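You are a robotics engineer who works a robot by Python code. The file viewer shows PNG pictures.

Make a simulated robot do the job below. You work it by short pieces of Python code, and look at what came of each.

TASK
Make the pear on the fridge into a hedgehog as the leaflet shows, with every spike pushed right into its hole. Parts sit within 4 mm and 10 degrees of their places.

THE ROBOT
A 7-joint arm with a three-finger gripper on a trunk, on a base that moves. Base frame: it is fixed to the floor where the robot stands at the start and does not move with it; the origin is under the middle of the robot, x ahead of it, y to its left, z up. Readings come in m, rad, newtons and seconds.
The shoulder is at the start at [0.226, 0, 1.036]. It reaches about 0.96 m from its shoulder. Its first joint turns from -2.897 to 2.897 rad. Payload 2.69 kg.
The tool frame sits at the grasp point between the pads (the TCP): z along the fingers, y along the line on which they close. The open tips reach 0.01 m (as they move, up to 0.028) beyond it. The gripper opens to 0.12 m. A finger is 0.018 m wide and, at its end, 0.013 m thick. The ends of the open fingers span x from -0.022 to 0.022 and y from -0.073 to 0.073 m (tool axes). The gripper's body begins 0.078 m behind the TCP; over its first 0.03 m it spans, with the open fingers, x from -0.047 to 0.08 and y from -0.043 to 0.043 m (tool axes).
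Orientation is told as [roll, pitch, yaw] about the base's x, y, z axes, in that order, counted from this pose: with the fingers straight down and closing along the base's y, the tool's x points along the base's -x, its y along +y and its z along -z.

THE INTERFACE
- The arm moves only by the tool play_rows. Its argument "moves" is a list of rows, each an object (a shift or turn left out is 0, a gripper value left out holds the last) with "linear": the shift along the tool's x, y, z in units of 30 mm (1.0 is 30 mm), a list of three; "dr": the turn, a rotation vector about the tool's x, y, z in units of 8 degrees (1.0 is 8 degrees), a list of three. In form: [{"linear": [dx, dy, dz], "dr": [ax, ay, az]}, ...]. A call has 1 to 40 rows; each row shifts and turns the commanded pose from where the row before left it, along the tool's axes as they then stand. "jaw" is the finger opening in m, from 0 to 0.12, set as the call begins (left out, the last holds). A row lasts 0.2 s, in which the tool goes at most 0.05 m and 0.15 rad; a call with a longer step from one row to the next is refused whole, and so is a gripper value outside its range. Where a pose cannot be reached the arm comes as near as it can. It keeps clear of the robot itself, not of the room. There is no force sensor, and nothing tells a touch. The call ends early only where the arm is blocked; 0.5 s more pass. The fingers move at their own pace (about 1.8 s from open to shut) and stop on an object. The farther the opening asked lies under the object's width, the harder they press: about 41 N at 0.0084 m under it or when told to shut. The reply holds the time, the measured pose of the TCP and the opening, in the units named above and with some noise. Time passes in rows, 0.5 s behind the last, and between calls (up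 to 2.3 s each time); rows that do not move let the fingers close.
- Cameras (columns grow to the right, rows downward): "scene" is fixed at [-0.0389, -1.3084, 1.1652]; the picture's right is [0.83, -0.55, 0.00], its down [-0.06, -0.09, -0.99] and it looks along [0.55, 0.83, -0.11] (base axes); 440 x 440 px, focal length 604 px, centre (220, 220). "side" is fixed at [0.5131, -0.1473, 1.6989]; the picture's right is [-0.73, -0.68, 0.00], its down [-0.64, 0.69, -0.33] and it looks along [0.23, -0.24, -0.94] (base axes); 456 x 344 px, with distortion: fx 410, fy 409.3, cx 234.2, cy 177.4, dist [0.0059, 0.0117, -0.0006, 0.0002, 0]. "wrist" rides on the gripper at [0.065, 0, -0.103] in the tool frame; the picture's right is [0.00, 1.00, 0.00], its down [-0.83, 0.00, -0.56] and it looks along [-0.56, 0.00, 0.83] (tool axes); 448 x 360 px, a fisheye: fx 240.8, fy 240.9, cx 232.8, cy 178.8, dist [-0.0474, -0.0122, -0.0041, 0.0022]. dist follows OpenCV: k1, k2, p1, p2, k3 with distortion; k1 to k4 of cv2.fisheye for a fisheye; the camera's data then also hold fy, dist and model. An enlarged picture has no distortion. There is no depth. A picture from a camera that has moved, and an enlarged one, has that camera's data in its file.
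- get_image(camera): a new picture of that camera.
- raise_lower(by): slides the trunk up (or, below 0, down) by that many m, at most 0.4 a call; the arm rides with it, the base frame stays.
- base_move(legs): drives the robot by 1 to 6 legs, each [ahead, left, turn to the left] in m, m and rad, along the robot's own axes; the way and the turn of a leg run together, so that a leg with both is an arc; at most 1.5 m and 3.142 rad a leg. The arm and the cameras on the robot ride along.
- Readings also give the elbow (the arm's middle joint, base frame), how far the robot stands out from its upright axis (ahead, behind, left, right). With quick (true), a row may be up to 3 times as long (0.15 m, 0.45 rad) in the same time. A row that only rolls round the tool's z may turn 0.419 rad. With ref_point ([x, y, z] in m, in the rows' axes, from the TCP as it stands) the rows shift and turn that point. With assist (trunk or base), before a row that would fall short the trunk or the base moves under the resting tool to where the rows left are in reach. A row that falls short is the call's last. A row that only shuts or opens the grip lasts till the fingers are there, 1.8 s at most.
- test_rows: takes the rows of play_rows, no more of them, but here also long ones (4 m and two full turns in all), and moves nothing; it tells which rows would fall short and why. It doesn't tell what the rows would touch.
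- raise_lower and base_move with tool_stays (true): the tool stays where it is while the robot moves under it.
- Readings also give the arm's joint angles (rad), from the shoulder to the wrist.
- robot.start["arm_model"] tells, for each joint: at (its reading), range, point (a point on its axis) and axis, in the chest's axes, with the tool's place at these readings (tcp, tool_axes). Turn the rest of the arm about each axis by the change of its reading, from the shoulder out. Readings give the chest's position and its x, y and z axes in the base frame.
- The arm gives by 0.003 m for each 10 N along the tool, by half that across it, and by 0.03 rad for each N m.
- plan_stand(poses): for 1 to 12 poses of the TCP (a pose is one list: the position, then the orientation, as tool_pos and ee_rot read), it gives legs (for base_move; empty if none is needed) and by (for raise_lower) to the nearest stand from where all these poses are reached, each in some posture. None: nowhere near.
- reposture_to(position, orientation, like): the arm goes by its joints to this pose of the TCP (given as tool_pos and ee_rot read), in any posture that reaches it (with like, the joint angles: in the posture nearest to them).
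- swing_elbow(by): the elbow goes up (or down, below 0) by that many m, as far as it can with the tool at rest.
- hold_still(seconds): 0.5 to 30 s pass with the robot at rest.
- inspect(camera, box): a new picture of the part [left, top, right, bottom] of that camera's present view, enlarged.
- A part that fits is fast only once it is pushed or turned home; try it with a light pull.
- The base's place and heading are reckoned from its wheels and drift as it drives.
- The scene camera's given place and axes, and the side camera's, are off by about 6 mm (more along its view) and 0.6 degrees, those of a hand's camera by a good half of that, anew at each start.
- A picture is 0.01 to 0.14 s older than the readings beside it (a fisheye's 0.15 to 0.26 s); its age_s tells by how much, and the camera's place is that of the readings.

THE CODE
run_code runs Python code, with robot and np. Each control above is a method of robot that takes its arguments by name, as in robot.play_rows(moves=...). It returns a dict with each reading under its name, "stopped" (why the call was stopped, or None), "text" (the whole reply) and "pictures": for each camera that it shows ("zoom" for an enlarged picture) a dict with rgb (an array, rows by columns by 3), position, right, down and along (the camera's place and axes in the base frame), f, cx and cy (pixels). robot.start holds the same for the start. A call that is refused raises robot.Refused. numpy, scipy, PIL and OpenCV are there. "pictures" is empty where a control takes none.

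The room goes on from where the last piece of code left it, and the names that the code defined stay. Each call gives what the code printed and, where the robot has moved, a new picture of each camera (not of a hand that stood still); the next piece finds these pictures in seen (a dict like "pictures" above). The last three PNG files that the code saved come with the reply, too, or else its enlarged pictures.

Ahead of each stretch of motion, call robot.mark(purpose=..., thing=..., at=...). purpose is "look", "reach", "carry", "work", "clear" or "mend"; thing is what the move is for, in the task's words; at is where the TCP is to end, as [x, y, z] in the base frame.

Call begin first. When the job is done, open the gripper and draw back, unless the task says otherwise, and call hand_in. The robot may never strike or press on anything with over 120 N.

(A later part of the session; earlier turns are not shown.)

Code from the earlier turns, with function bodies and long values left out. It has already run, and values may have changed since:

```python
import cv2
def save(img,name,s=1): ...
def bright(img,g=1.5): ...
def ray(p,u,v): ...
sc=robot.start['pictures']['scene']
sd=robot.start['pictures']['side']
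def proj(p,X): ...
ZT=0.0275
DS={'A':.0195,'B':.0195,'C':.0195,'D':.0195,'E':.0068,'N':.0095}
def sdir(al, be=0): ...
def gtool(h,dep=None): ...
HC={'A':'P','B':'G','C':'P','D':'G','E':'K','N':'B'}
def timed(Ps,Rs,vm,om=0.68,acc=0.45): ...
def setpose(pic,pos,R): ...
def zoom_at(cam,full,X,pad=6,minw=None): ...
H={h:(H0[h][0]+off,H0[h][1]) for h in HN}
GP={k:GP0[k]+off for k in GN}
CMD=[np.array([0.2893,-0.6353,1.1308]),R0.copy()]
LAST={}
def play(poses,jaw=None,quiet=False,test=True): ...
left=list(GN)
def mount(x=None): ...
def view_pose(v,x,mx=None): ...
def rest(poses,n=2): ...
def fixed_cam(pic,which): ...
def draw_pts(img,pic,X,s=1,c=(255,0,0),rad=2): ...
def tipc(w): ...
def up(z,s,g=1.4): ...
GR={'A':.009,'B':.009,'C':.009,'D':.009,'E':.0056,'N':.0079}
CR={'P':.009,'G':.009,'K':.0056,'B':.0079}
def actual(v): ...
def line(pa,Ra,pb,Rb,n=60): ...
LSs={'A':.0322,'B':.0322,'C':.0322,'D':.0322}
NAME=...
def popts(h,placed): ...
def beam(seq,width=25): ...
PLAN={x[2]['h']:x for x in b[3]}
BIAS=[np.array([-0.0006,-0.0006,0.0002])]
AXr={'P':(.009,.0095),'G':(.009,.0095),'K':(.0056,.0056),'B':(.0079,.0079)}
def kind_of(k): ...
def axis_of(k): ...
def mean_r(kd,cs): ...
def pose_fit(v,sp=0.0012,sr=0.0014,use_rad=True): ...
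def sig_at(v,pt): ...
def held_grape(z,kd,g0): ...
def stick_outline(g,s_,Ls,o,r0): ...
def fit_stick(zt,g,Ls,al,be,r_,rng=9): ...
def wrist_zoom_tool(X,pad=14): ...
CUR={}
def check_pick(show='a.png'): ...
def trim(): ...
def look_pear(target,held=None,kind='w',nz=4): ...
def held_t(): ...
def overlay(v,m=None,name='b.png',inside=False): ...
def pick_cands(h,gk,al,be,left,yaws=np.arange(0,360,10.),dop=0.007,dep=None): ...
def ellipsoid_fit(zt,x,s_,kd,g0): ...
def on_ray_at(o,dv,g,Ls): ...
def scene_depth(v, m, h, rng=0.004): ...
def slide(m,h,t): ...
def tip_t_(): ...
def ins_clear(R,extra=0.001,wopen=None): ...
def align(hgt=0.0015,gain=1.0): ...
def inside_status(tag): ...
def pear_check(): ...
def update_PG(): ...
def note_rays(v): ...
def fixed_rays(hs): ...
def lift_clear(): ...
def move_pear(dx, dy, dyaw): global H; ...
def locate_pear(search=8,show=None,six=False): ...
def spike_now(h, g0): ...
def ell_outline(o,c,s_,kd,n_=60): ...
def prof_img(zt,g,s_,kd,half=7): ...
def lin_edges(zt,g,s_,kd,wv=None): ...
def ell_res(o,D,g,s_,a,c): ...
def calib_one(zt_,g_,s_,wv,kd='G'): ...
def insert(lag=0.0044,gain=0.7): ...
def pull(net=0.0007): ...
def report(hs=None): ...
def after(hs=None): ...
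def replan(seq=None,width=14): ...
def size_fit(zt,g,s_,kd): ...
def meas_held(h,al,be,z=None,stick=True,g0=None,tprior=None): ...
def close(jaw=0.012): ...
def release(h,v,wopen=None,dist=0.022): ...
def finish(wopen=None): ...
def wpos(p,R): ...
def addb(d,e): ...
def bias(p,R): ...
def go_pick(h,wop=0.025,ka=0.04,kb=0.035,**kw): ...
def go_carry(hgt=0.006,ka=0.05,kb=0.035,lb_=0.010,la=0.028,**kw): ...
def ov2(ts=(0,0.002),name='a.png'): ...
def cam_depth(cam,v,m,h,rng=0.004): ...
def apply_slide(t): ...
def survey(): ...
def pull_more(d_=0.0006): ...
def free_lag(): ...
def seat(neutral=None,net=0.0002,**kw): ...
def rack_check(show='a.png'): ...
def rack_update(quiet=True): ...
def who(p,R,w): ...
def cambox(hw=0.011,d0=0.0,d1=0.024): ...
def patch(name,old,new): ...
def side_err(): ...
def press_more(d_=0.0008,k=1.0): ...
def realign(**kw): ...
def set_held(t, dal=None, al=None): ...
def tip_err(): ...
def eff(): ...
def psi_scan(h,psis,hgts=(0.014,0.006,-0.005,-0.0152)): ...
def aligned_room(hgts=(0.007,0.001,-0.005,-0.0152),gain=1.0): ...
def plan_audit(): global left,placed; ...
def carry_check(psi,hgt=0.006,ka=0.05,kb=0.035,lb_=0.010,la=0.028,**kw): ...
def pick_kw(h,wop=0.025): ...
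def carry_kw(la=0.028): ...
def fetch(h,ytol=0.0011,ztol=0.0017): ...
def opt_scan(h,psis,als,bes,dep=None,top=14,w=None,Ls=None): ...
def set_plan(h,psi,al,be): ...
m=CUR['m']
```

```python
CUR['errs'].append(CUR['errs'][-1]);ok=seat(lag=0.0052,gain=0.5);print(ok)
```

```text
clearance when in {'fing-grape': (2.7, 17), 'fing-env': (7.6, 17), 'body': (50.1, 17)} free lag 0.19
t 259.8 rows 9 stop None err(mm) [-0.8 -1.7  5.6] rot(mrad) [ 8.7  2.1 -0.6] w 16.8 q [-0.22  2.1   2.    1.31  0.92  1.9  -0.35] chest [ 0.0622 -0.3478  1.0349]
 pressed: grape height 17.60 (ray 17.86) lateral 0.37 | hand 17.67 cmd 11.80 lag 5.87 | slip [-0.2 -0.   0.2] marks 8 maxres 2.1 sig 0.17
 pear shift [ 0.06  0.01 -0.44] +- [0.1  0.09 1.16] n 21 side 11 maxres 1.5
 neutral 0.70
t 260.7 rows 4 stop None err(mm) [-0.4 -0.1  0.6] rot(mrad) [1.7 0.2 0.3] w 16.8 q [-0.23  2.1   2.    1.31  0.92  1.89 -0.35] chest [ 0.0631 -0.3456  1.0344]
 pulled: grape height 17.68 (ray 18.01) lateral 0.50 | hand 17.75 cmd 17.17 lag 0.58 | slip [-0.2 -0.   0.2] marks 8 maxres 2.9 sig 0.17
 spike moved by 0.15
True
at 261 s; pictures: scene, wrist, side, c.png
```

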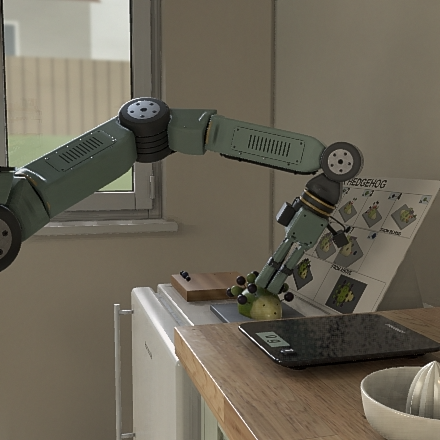

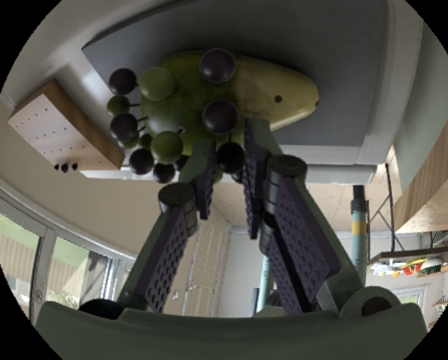

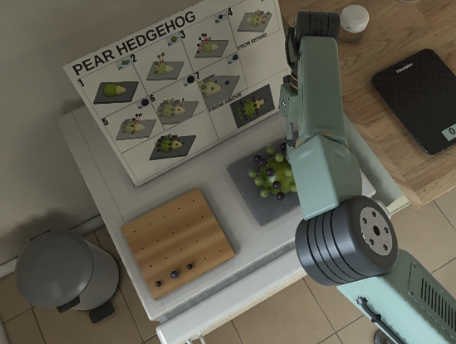

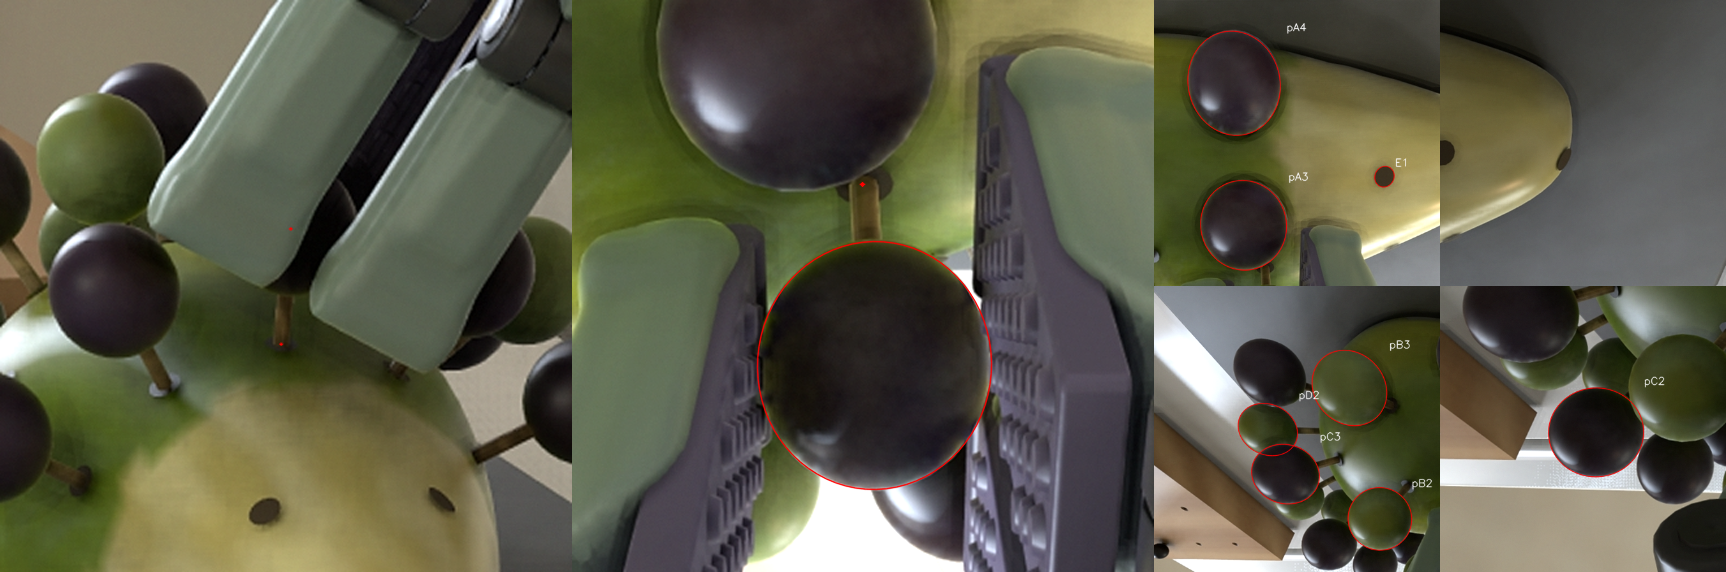

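```python
finish(); rack_update(False)
print(ZT,{k:np.round(GP[k],4) for k in left},{h:np.round(H[h][1],3) for h in ('E0','E1','N')},GR,CR,HC,NAME)
z=zoom_at('scene',fixed_cam(sc,'scene'),np.array([GP[k] for k in left]),minw=36);save(draw_pts(up(z,2,1.7),fixed_cam(z,'scene'),np.array([GP[k] for k in left]),2),'a.png')
```

```text
release open 20.2 f 0.00 {'fing-grape': (2.3, 4), 'fing-env': (8.2, 0), 'body': (50.3, 0)} own 0.7
t 262.3 rows 5 stop None err(mm) [ 0.  -0.   0.5] rot(mrad) [ 0.2  1.  -0.7] w 19.7 q [-0.19  2.11  1.99  1.24  0.92  1.94 -0.33] chest [ 0.0633 -0.3456  1.0345]
 rack: {'g02': [-0.1, 0.1], 'g03': [0.0, -0.0], 'g04': [-0.0, 0.0]} unseen []
0.0275 {'g02': array([ 0.653 , -0.163 ,  0.8822]), 'g03': array([ 0.6634, -0.1321,  0.8846]), 'g04': array([ 0.6744, -0.0988,  0.8821])} {'E0': array([-0.638, -0.139,  0.758]), 'E1': array([ 0.422, -0.498,  0.758]), 'N': array([-0.265, -0.784,  0.562])} {'A': 0.009, 'B': 0.009, 'C': 0.009, 'D': 0.009, 'E': 0.0056, 'N': 0.0079} {'P': 0.009, 'G': 0.009, 'K': 0.0056, 'B': 0.0079} {'A': 'P', 'B': 'G', 'C': 'P', 'D': 'G', 'E': 'K', 'N': 'B'} {'A': 'purple grape spike', 'B': 'green grape spike', 'C': 'purple grape spike', 'D': 'green grape spike', 'E': 'black eye spike', 'N': 'blue nose spike'}
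at 262 s; pictures: scene, wrist, side, a.png
```

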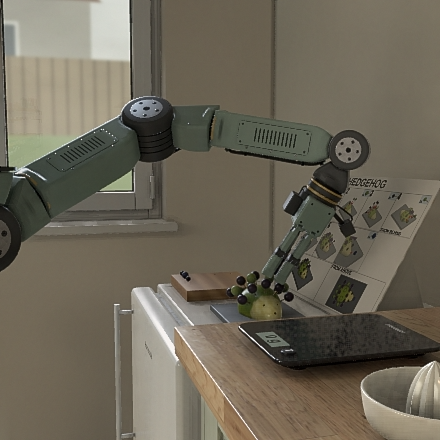

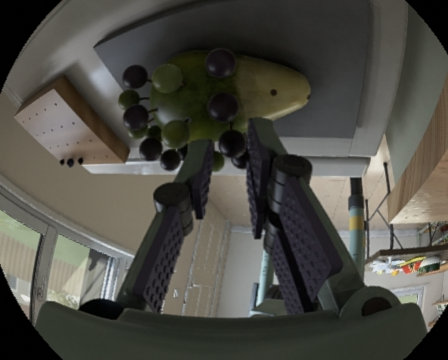

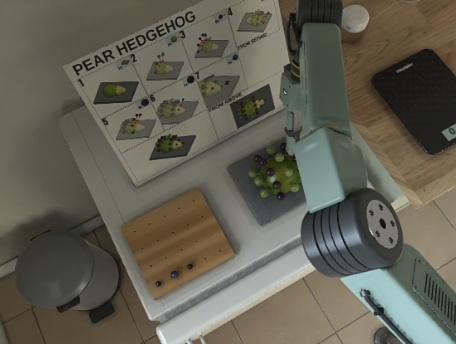

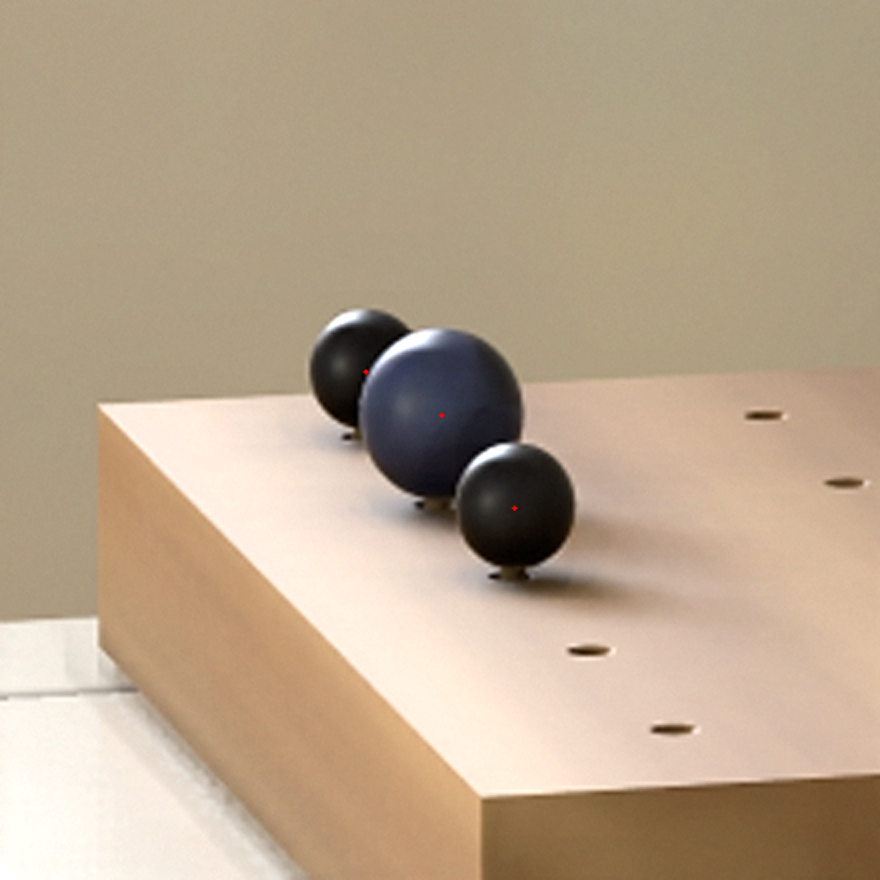

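```python
AXr['K']=(0.0055,0.0059);AXr['B']=(0.00775,0.00825);LSs['E']=0.017;LSs['N']=0.0195
CUR['dep']=0.0005
def tips_view(name='b.png',minw=44):
    pa,Ra=CUR['pa'],CUR['Ra'];X=pa+tipc(LAST['d']['gripper_width'])@Ra.T;ims=[]
    z=zoom_at('scene',fixed_cam(sc,'scene'),X,minw=minw);zc=fixed_cam(z,'scene');im=up(z,2,1.7);draw_pts(im,zc,X,2,c=(0,255,255),rad=2);draw_pts(im,zc,GP[CUR['gk']][None],2)
    z=wrist_zoom_tool(tipc(LAST['d']['gripper_width']),pad=16);save(np.hstack([im,cv2.resize(bright(z['rgb'],1.6),(880,880))]),name)
print(np.round(PLAN['E0'][1]['R'],2))
e=go_pick('E0',wop=0.017,**pick_kw('E0',0.017));after();print(e);tips_view()
```

```text
[[ 0.95 -0.31  0.  ]
 [-0.31 -0.95  0.  ]
 [ 0.    0.   -1.  ]]
 reach arc (9, {'ka': 0.055, 'kb': 0.04})
E0 g04 reach {'fing-grape': (6.2, 257), 'fing-env': (5.5, 257), 'body': (50.8, 0)} bias [ 0.  -2.1 -0.6]
t 265.8 rows 17 stop None err(mm) [-0.2 -0.7  3.5] rot(mrad) [ 3.2  0.  -4.6] w 16.7 q [-1.21  1.85  1.59  1.47  1.3   1.58  0.06] chest [ 0.0631 -0.347   1.0356]
 grape in tool [-0.32  1.51 29.79] +-0.16 n 2 maxres 0.7 act-cmd [ 0.76 -1.6   2.07]
 pear shift [ 0.07 -0.   -0.59] +- [0.08 0.06 1.06] n 29 side 18 maxres 1.4
  A2 height 17.80 sag 0.11 side 0.15 rays 3
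[-0.0003  0.0007  0.0028]
at 266 s; pictures: scene, wrist, side, a.png, b.png
```

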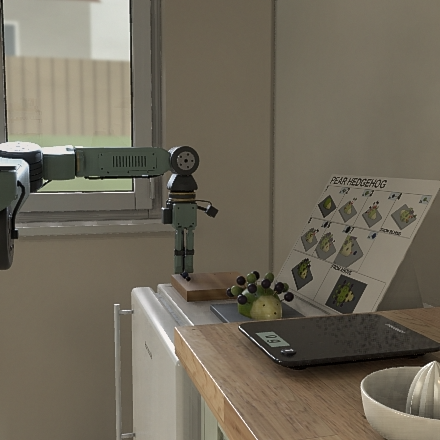

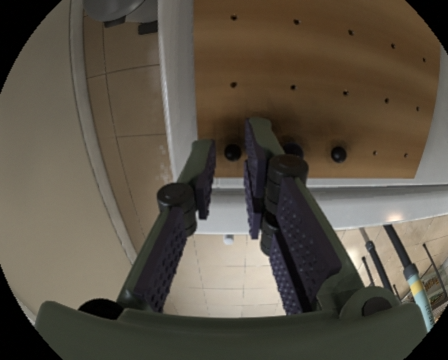

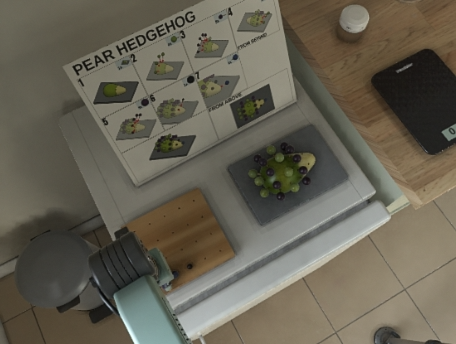

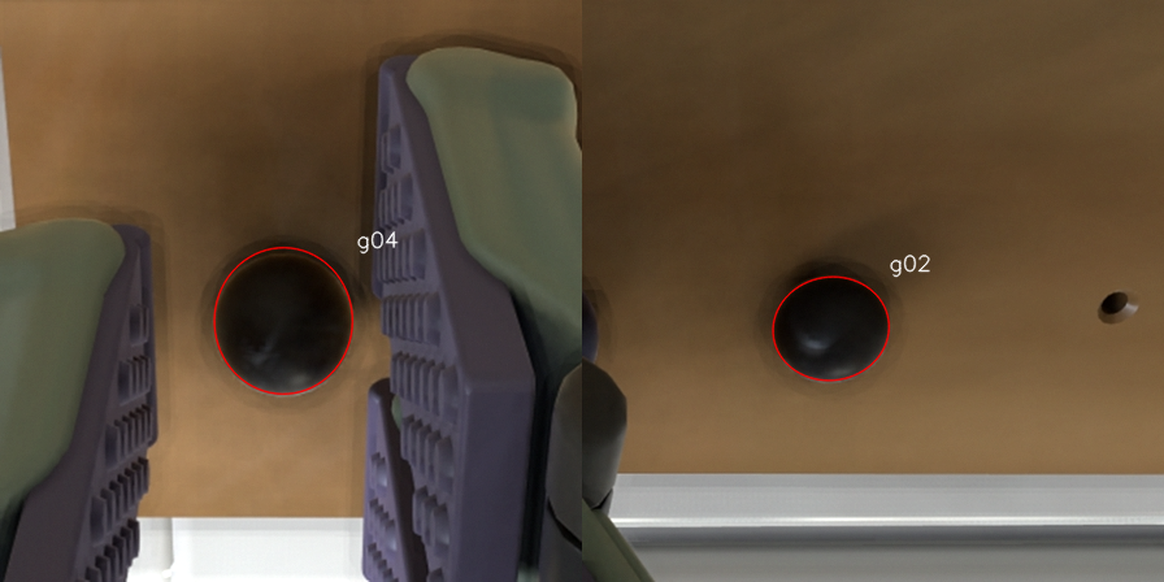

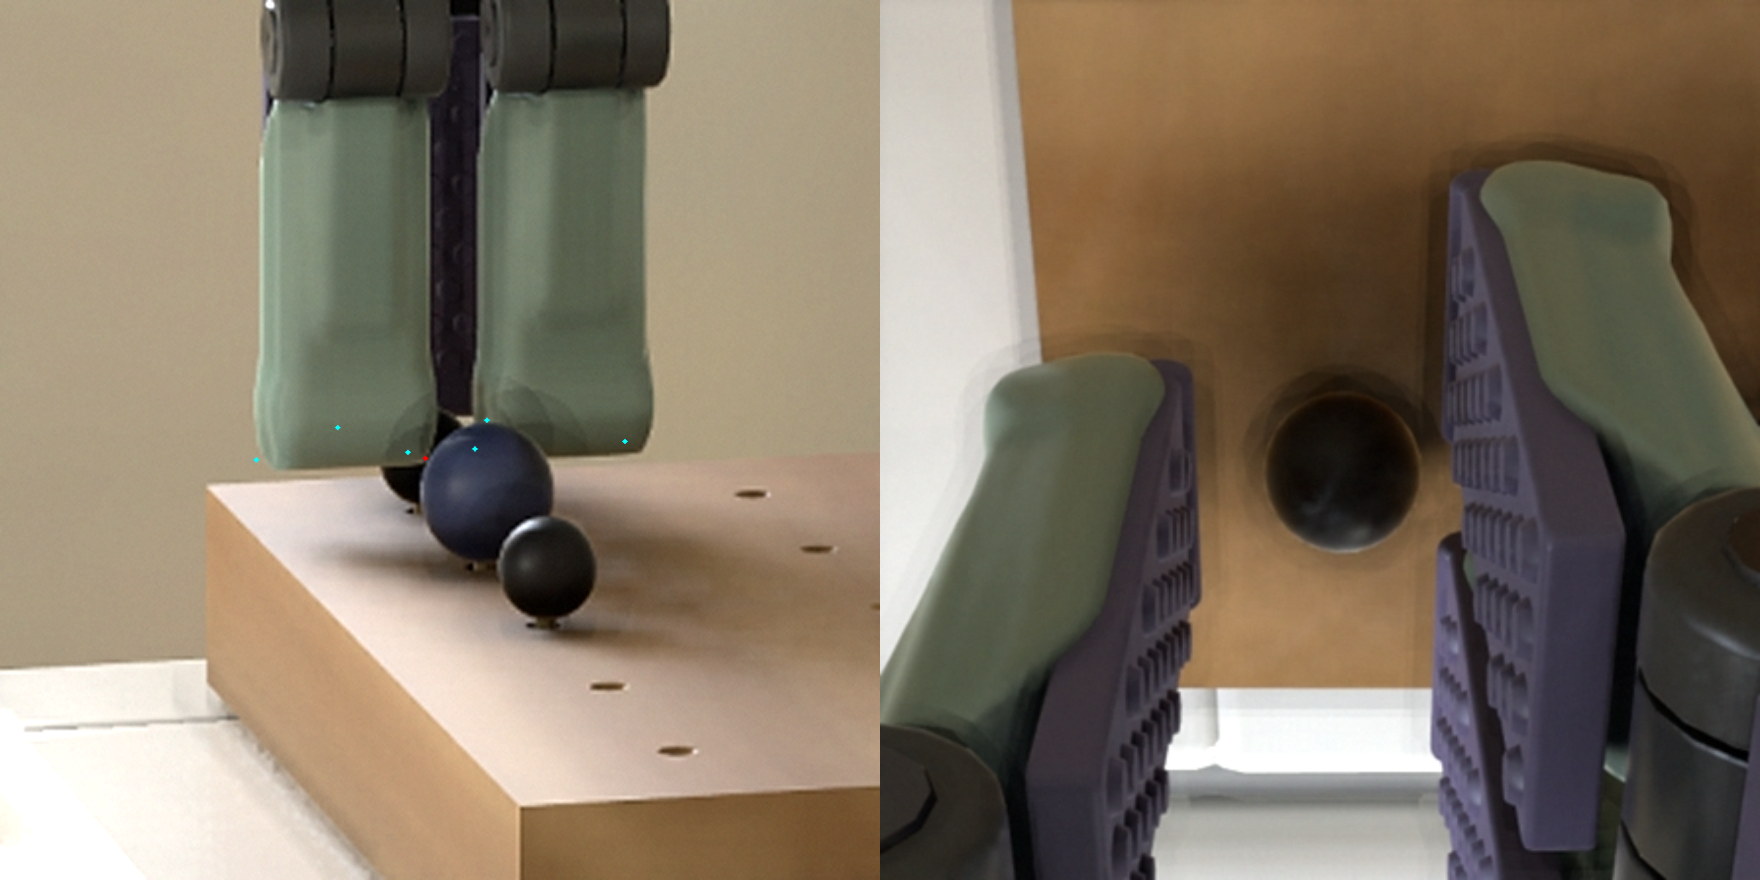

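```python
CUR['gt']=gtool('E0',0.0032);CUR['e']=np.array([-0.0006,0.0005,0.0053])
robot.mark(purpose="reach",thing=NAME['E'],at=[float(a) for a in CMD[0]+CUR['Ra']@CUR['e']])
def go_down():
    p1=CMD[0]+CUR['Ra']@CUR['e'];Ps,Rs=line(CMD[0],CMD[1],p1,CMD[1],20);play(rest(timed(Ps,Rs,0.02,acc=0.1)));return check_pick(None)
print(go_down());tips_view()
```

```text
t 266.9 rows 5 stop None err(mm) [ 0.6 -1.3  2.5] rot(mrad) [ 3.2  0.  -4.6] w 16.7 q [-1.21  1.84  1.59  1.48  1.3   1.57  0.05] chest [ 0.0631 -0.3469  1.0356]
 grape in tool [ 0.82  0.85 23.64] +-1.21 n 1 maxres 0.0 act-cmd [ 0.16 -2.09  1.16]
[ 0.0008  0.     -0.0007]
at 267 s; pictures: scene, wrist, side, b.png
```

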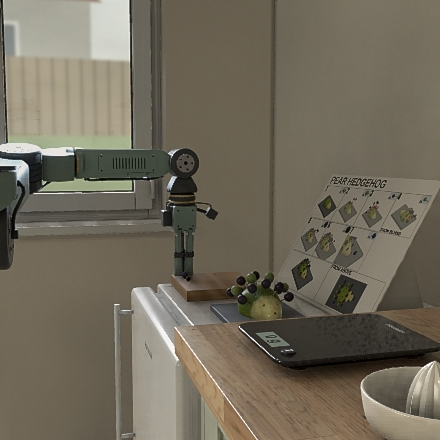

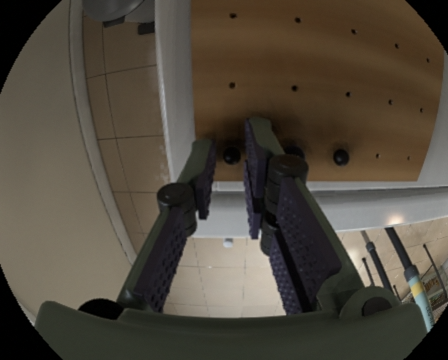

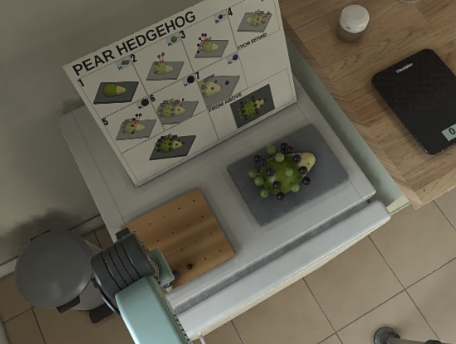

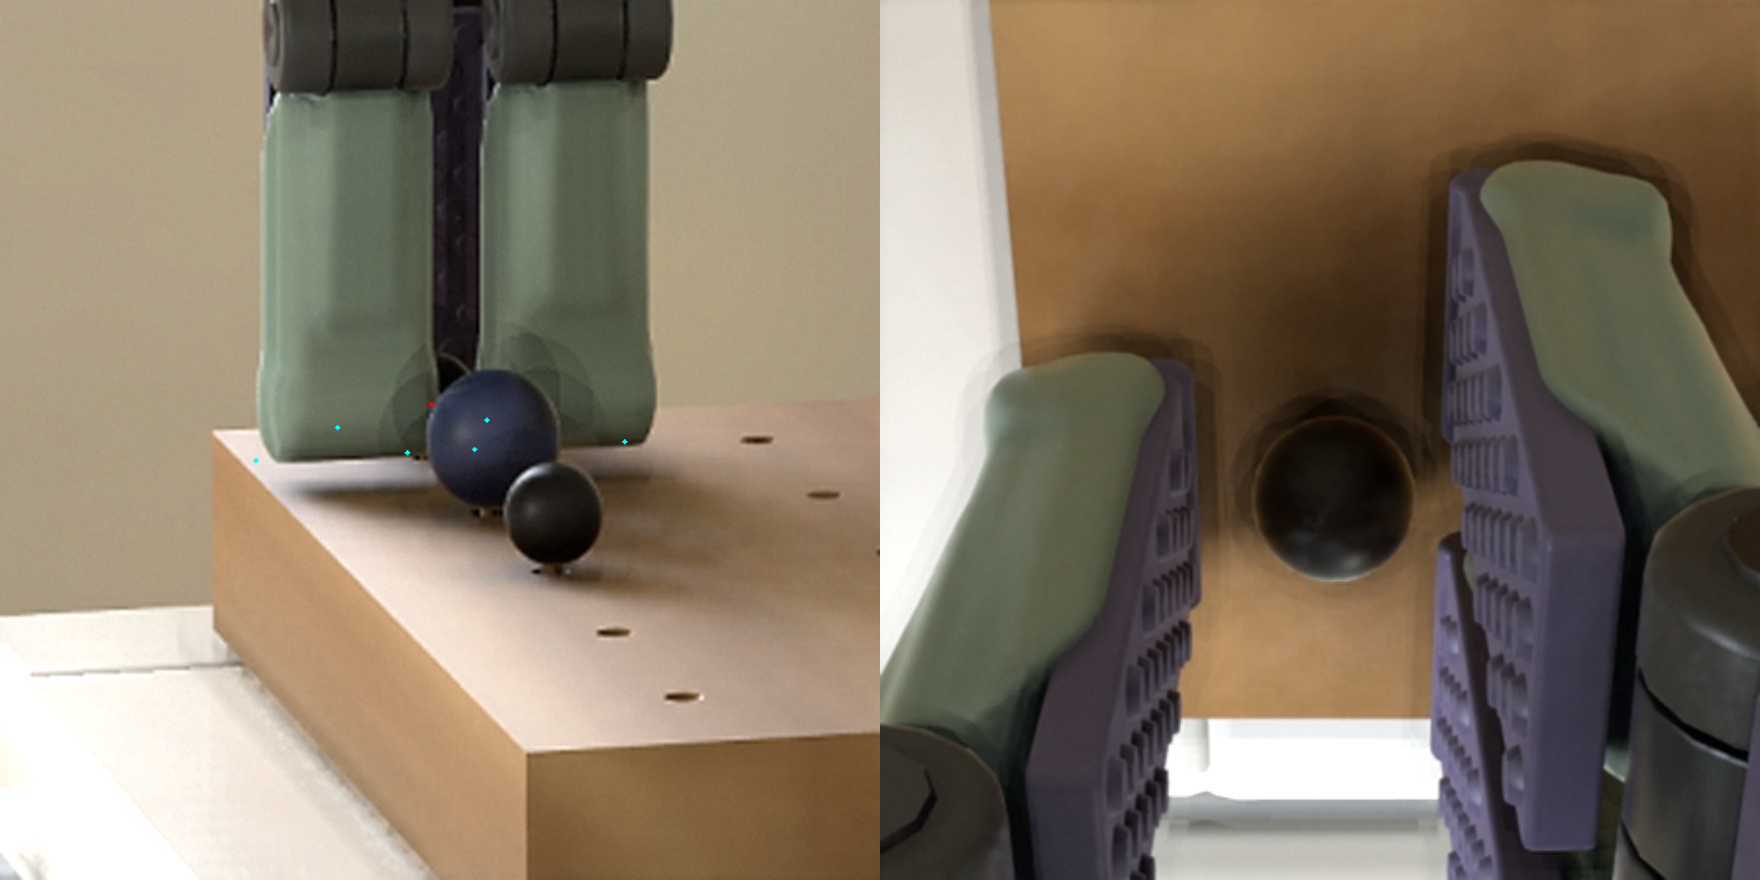

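```python
CUR['e']=np.array([0,0,0.001]);e=trim();tips_view()
```

```text
t 267.6 rows 3 stop None err(mm) [-0.5 -0.6  2.4] rot(mrad) [ 3.2  0.  -4.6] w 16.7 q [-1.21  1.84  1.6   1.48  1.3   1.57  0.05] chest [ 0.0631 -0.347   1.0355]
 grape in tool [ 0.95  0.88 22.08] +-1.20 n 0 maxres 0.0 act-cmd [-0.26 -1.32  0.87]
at 268 s; pictures: scene, wrist, side, b.png
```

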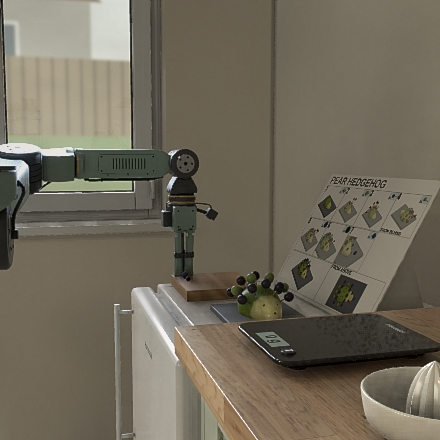

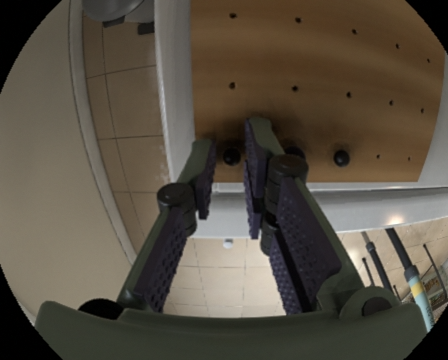

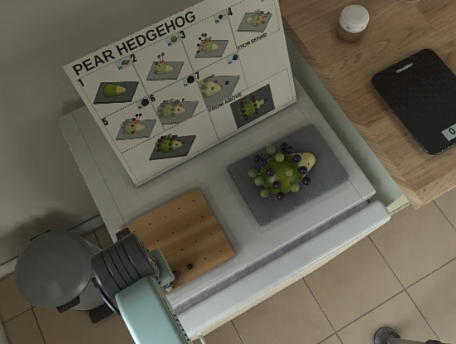

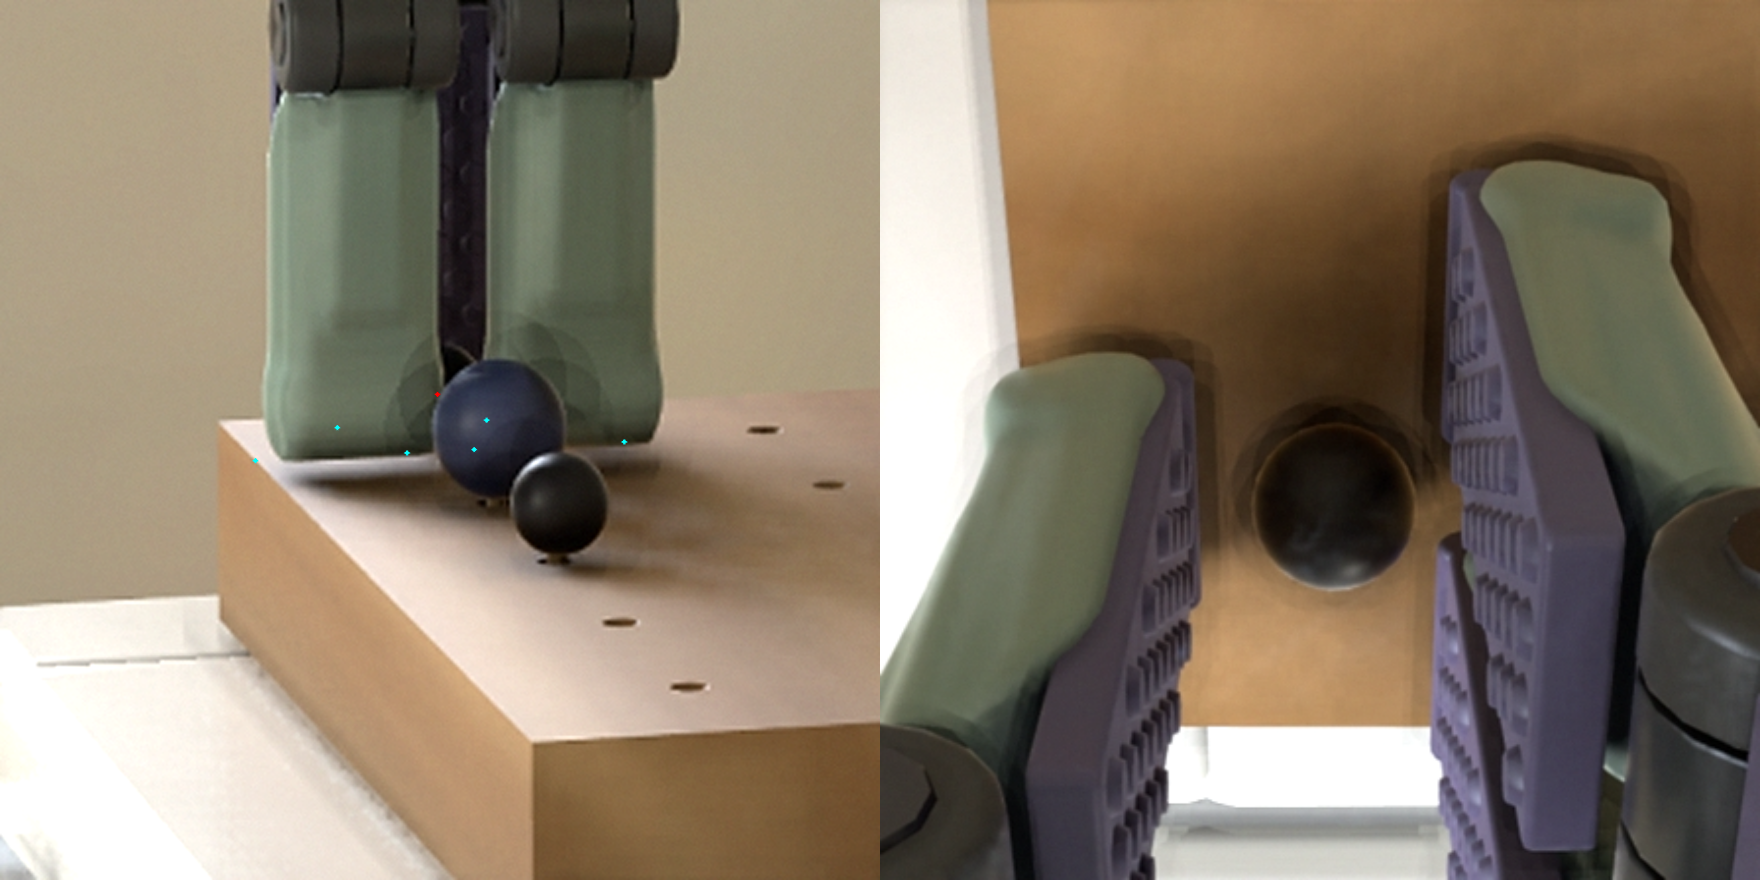

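```python
def set_gz(z_):
    mp,_=mount();dv=CUR['g']-mp;CUR['g']=mp+dv*(z_-mp[2])/dv[2];CUR['pa']=GP[CUR['gk']]-CUR['Ra']@CUR['g'];print('g',np.round(CUR['g']*1000,2))
survey_big=survey
def survey_small():
    h=CUR['h'];CUR['inside']=False;m=meas_held(h,CUR['al'],CUR['be'],g0=CUR['g'],stick=False);g_in=CUR['g'];m['s']=CUR['s'];m['tip']=m['g']+LSs[h[0]]*m['s'];CUR.update(g=m['g'],m=m)
    v=look_pear(h,held=held_t());pose_fit(v);pa,Ra=actual(v);CUR['v']=v;print(' g moved',np.round((m['g']-g_in)*1000,2),'size-prior %.2f'%(((m['ts'] or m['t0'])-m['t0'])*1000))
    apply_slide(0);print(' marks',len(v['obs']),'of',len(v['vis']),'maxres %.1f'%np.abs(v['res']).max(),'sig %.2f'%sig_at(v,m['tip']),'act-cmd',np.round((pa-CMD[0])*1000,2))
    CUR['errs'].append(tip_err());overlay(v,m);return CUR['e']
def survey(): return survey_big() if HC[CUR['h'][0]] in 'PG' else survey_small()
set_gz(0.024);close(0.005);print(LAST['d']['gripper_width']);assert 0.008<LAST['d']['gripper_width']<0.0115
e=go_carry(hgt=0.009,**carry_kw(0.022));ov2((0,))
```

```text
g [-0.07  0.88 24.  ]
t 268.7 rows 1 stop None err(mm) [-0.6 -0.4  2.3] rot(mrad) [ 3.2  0.  -4.6] w 8.1 q [-1.21  1.84  1.6   1.48  1.3   1.57  0.05] chest [ 0.0632 -0.3469  1.0355]
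 closed: g by plane [-0.17  0.81 24.  ] size-plane -3.03
0.0081
 carry arc (10, {'ka': 0.06, 'kb': 0.066, 'lb_': 0.013, 'la': 0.022})
E0 carry {'fing-grape': (7.8, 257), 'fing-env': (6.0, 9), 'body': (63.9, 257), 'spike-grape': (14.3, 192), 'spike-env(mid)': (33.7, 60)} expect [-0.9  2.2] bias [0.5 0.5 0.6]
t 272.6 rows 18 stop None err(mm) [-0.9 -1.6  1.3] rot(mrad) [ 0.3  0.4 -4.5] w 8.1 q [-0.66  1.91  1.46  2.4   1.96  1.66 -0.22] chest [ 0.0632 -0.3469  1.0351]
 g moved [-0.06  0.85 -0.04] size-prior -0.61
 held g [-0.23  1.66 23.96] al,be [-0.9  2.2]  tip height 9.89 lateral(tool) [ 1.07  0.99 -0.02] |1.46| angle 0.2
 marks 5 of 6 maxres 1.0 sig 0.30 act-cmd [-0.1  -0.66  1.09]
at 273 s; pictures: scene, wrist, side, b.png, a.png
```

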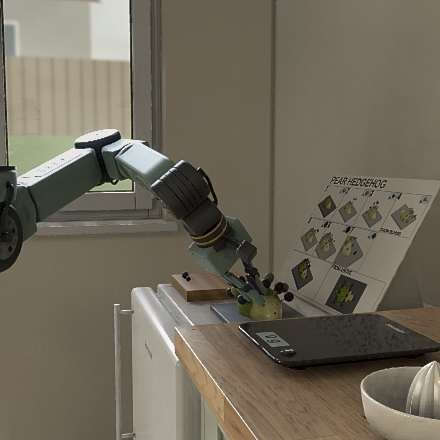

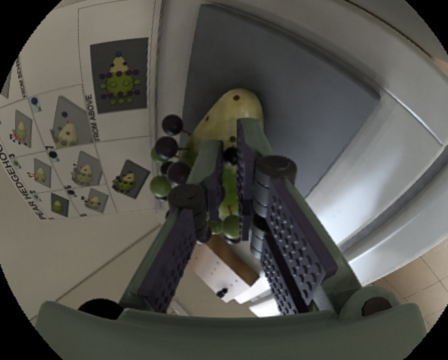

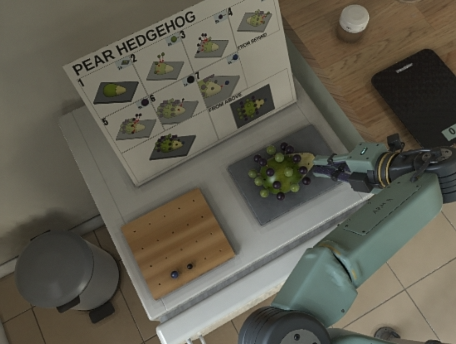

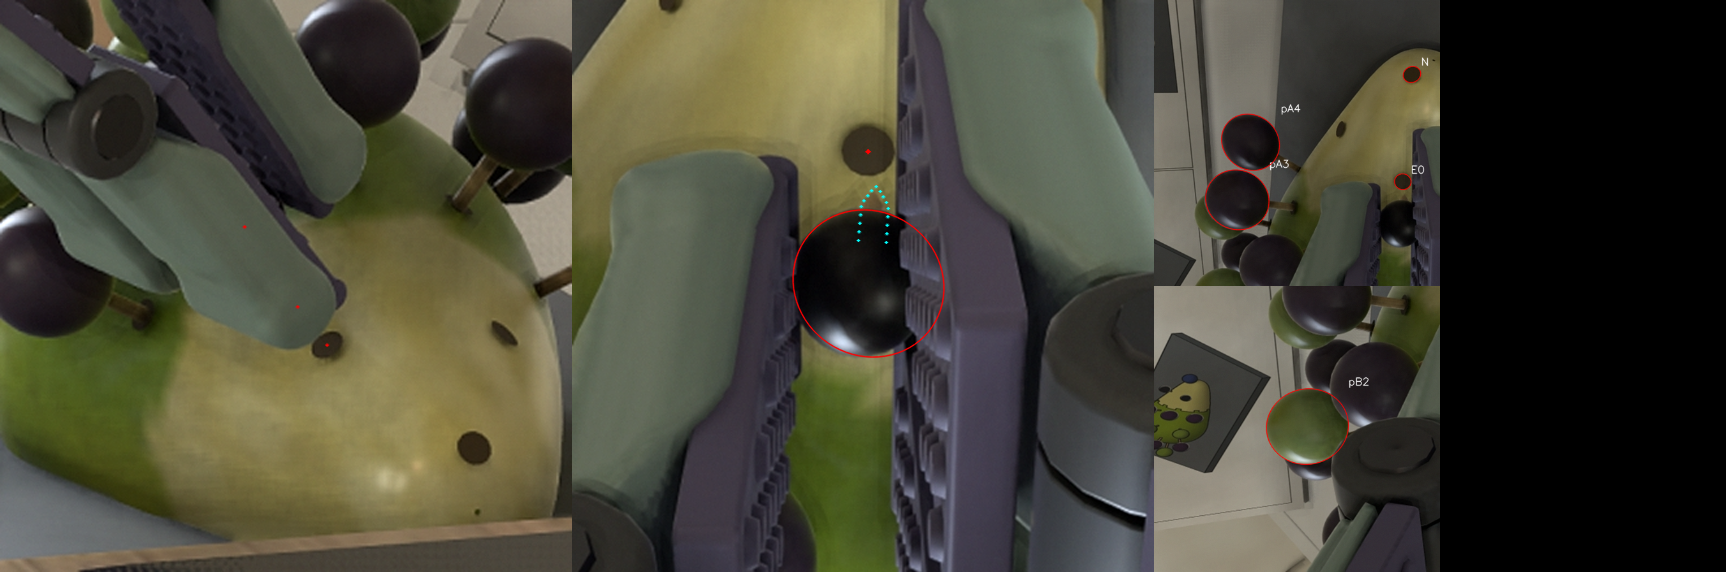

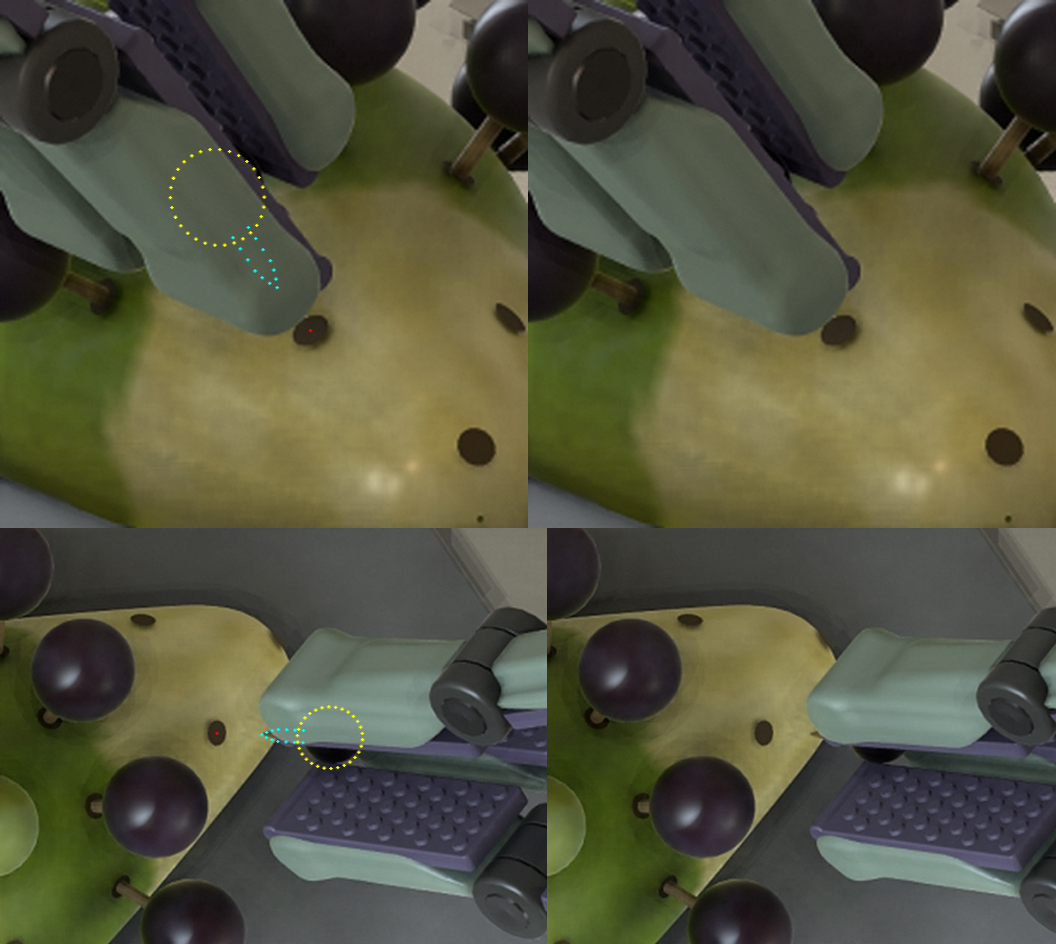

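```python
def crop_up(z,zc,X,half,S=8,g=1.6):
    u=proj(zc,X)[0];x0=int(round(u[0]))-half;y0=int(round(u[1]))-half;im=np.zeros((2*half,2*half,3),np.uint8);src=bright(z['rgb'],g)
    ys=slice(max(0,y0),min(src.shape[0],y0+2*half));xs=slice(max(0,x0),min(src.shape[1],x0+2*half));im[ys.start-y0:ys.stop-y0,xs.start-x0:xs.stop-x0]=src[ys,xs]
    return cv2.resize(im,None,fx=S,fy=S,interpolation=cv2.INTER_CUBIC),np.array([x0,y0])
TV={}
def tip_views(cams=('wrist','side','scene'),name='a.png',new=True):
    h=CUR['h'];v=CUR['v'];pa,Ra=actual(v);Ls=LSs[h[0]];g=pa+Ra@CUR['g'];s=Ra@CUR['s'];c=g+s*Ls*0.55;top=[];bot=[]
    for cam in cams:
        if new:
            if cam=='wrist': z=wrist_zoom_tool(np.array([CUR['g']+CUR['s']*Ls*0.55]),pad=32);zc=setpose(z,*view_pose(v,v['x']))
            else: z=zoom_at(cam,fixed_cam(sc if cam=='scene' else sd,cam),c[None],minw=60);zc=fixed_cam(z,cam)
            half=int(0.0135*zc['f']/np.linalg.norm(c-zc['position']));S=540/(2*half);im,o=crop_up(z,zc,c,half,S);TV[cam]=(zc,o,S,cv2.resize(im,(540,540)))
        zc,o,S,im=TV[cam];top.append(im);b=im.copy();A,B,_=stick_outline(g,s,Ls,zc['position'],GR[h[0]]+0.001)
        for X,col in ((np.vstack([A[::3],B[::3],[g+s*Ls]]),(0,255,255)),(ell_outline(zc['position'],g,s,HC[h[0]],30),(255,255,0)),(H[h][0][None],(255,0,0))):
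            for u in (proj(zc,X)-o)*S: cv2.circle(b,(int(u[0]*16-8),int(u[1]*16-8)),24,col,-1,cv2.LINE_AA,4)
        bot.append(b)
    save(np.vstack([np.hstack(top),np.hstack(bot)]),name)
def tv_ray(cam,x,y):
    zc,o,S,_=TV[cam];u=o+np.array([x,y])/S;return ray(zc,*u)
tip_views(('wrist','side'))
```

```text
at 273 s; pictures: a.png
```

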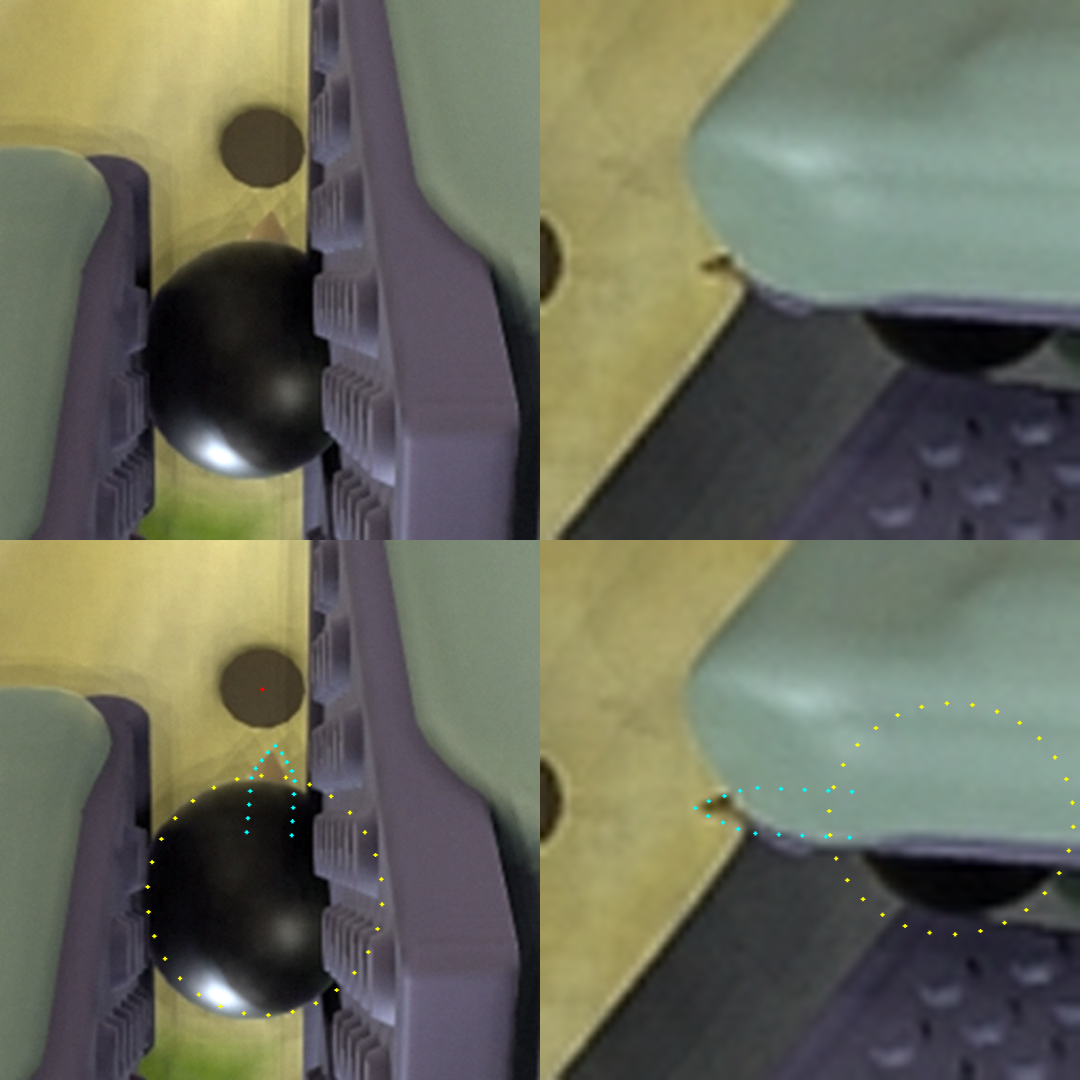

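```python
def tri2(rays,w=None):
    A=np.zeros((3,3));b=np.zeros(3)
    for (o,dv),w_ in zip(rays,w or [1]*len(rays)): dv=dv/np.linalg.norm(dv);M=(np.eye(3)-np.outer(dv,dv))*w_;A+=M;b+=M@o
    X=np.linalg.solve(A,b);return X,[round(float(np.linalg.norm(np.cross(X-o,dv/np.linalg.norm(dv))))*1000,2) for o,dv in rays]
pa,Ra=actual(CUR['v'])
T,rt=tri2([tv_ray('wrist',272,211),tv_ray('side',159,267)],[4,1]);G,rg=tri2([tv_ray('wrist',260,360),tv_ray('side',418,258)],[4,1])
tt=(T-pa)@Ra;gg=(G-pa)@Ra;print(tt*1000,rt,gg*1000,rg,np.linalg.norm(tt-gg)*1000);s_=(tt-gg)/np.linalg.norm(tt-gg);print(np.degrees([np.arctan2(s_[0],s_[2]),np.arcsin(s_[1])]))
print('side LOS in tool',tv_ray('side',159,267)[1]@Ra)
```

```text
[-0.5877  2.1232 40.5168] [0.0, 0.01] [ 0.0255  1.2912 23.2438] [0.16, 0.63] 17.3039193159996
[-2.0332  2.7558]
side LOS in tool [0.4886 0.5236 0.6979]
at 273 s; pictures: none, as the robot has not moved
```

```python
def set_spike(g,tip):
    h=CUR['h'];g=np.array(g);tip=np.array(tip);LSs[h[0]]=float(np.linalg.norm(tip-g));m=CUR['m'];m['g']=g;m['s']=(tip-g)/LSs[h[0]];m['tip']=tip;CUR['fixed']=True;apply_slide(0);CUR['errs'][-1]=tip_err();print(' Ls %.2f'%(LSs[h[0]]*1000))
patch('survey_small',"g_in=CUR['g'];","g_in=CUR['g'];print(' outline offset',np.round((m['g']-g_in)*1000,2));m['g']=g_in if CUR.get('fixed') else m['g'];")
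set_spike([-0.00035,0.00132,0.024],tt);aligned_room((0.002,DS['E']-LSs['E']-0.0005));BIAS[0]=bias(CMD[0],CMD[1])
realign(hgt=0.002);tip_views(('wrist','side'))
```

```text
held g [-0.35  1.32 24.  ] al,be [-0.8  2.8]  tip height 10.32 lateral(tool) [ 0.97  0.83 -0.01] |1.27| angle 0.7
 Ls 16.54
0.002 [(6.0, 'A0', 1), (9.5, 'A1', 1), (14.1, 'A1', 0)] {'fing-grape': (6.0, 0), 'fing-env': (14.9, 0), 'body': (58.2, 0)}
-0.010438026573844817 [(5.8, 'A0', 1), (9.9, 'A1', 1), (13.7, 'A2', 0)] {'fing-grape': (5.8, 0), 'fing-env': (2.6, 0), 'body': (48.8, 0)}
 clearance when in {'fing-grape': (5.8, 17), 'fing-env': (2.1, 17), 'body': (48.4, 17)}
t 273.7 rows 5 stop None err(mm) [ 0.6 -0.6  1.1] rot(mrad) [ 4.2 -3.5 -5.6] w 8.1 q [-0.66  1.9   1.49  2.4   2.    1.65 -0.22] chest [ 0.0632 -0.347   1.0351]
 outline offset [-0.24 -0.38 -0.13]
 g moved [0. 0. 0.] size-prior 4.77
 held g [-0.35  1.32 24.  ] al,be [-0.8  2.8]  tip height 0.95 lateral(tool) [-0.29 -0.79  0.04] |0.85| angle 0.3
 marks 4 of 5 maxres 0.5 sig 0.25 act-cmd [1.03 0.02 0.77]
at 274 s; pictures: scene, wrist, side, b.png, a.png
```

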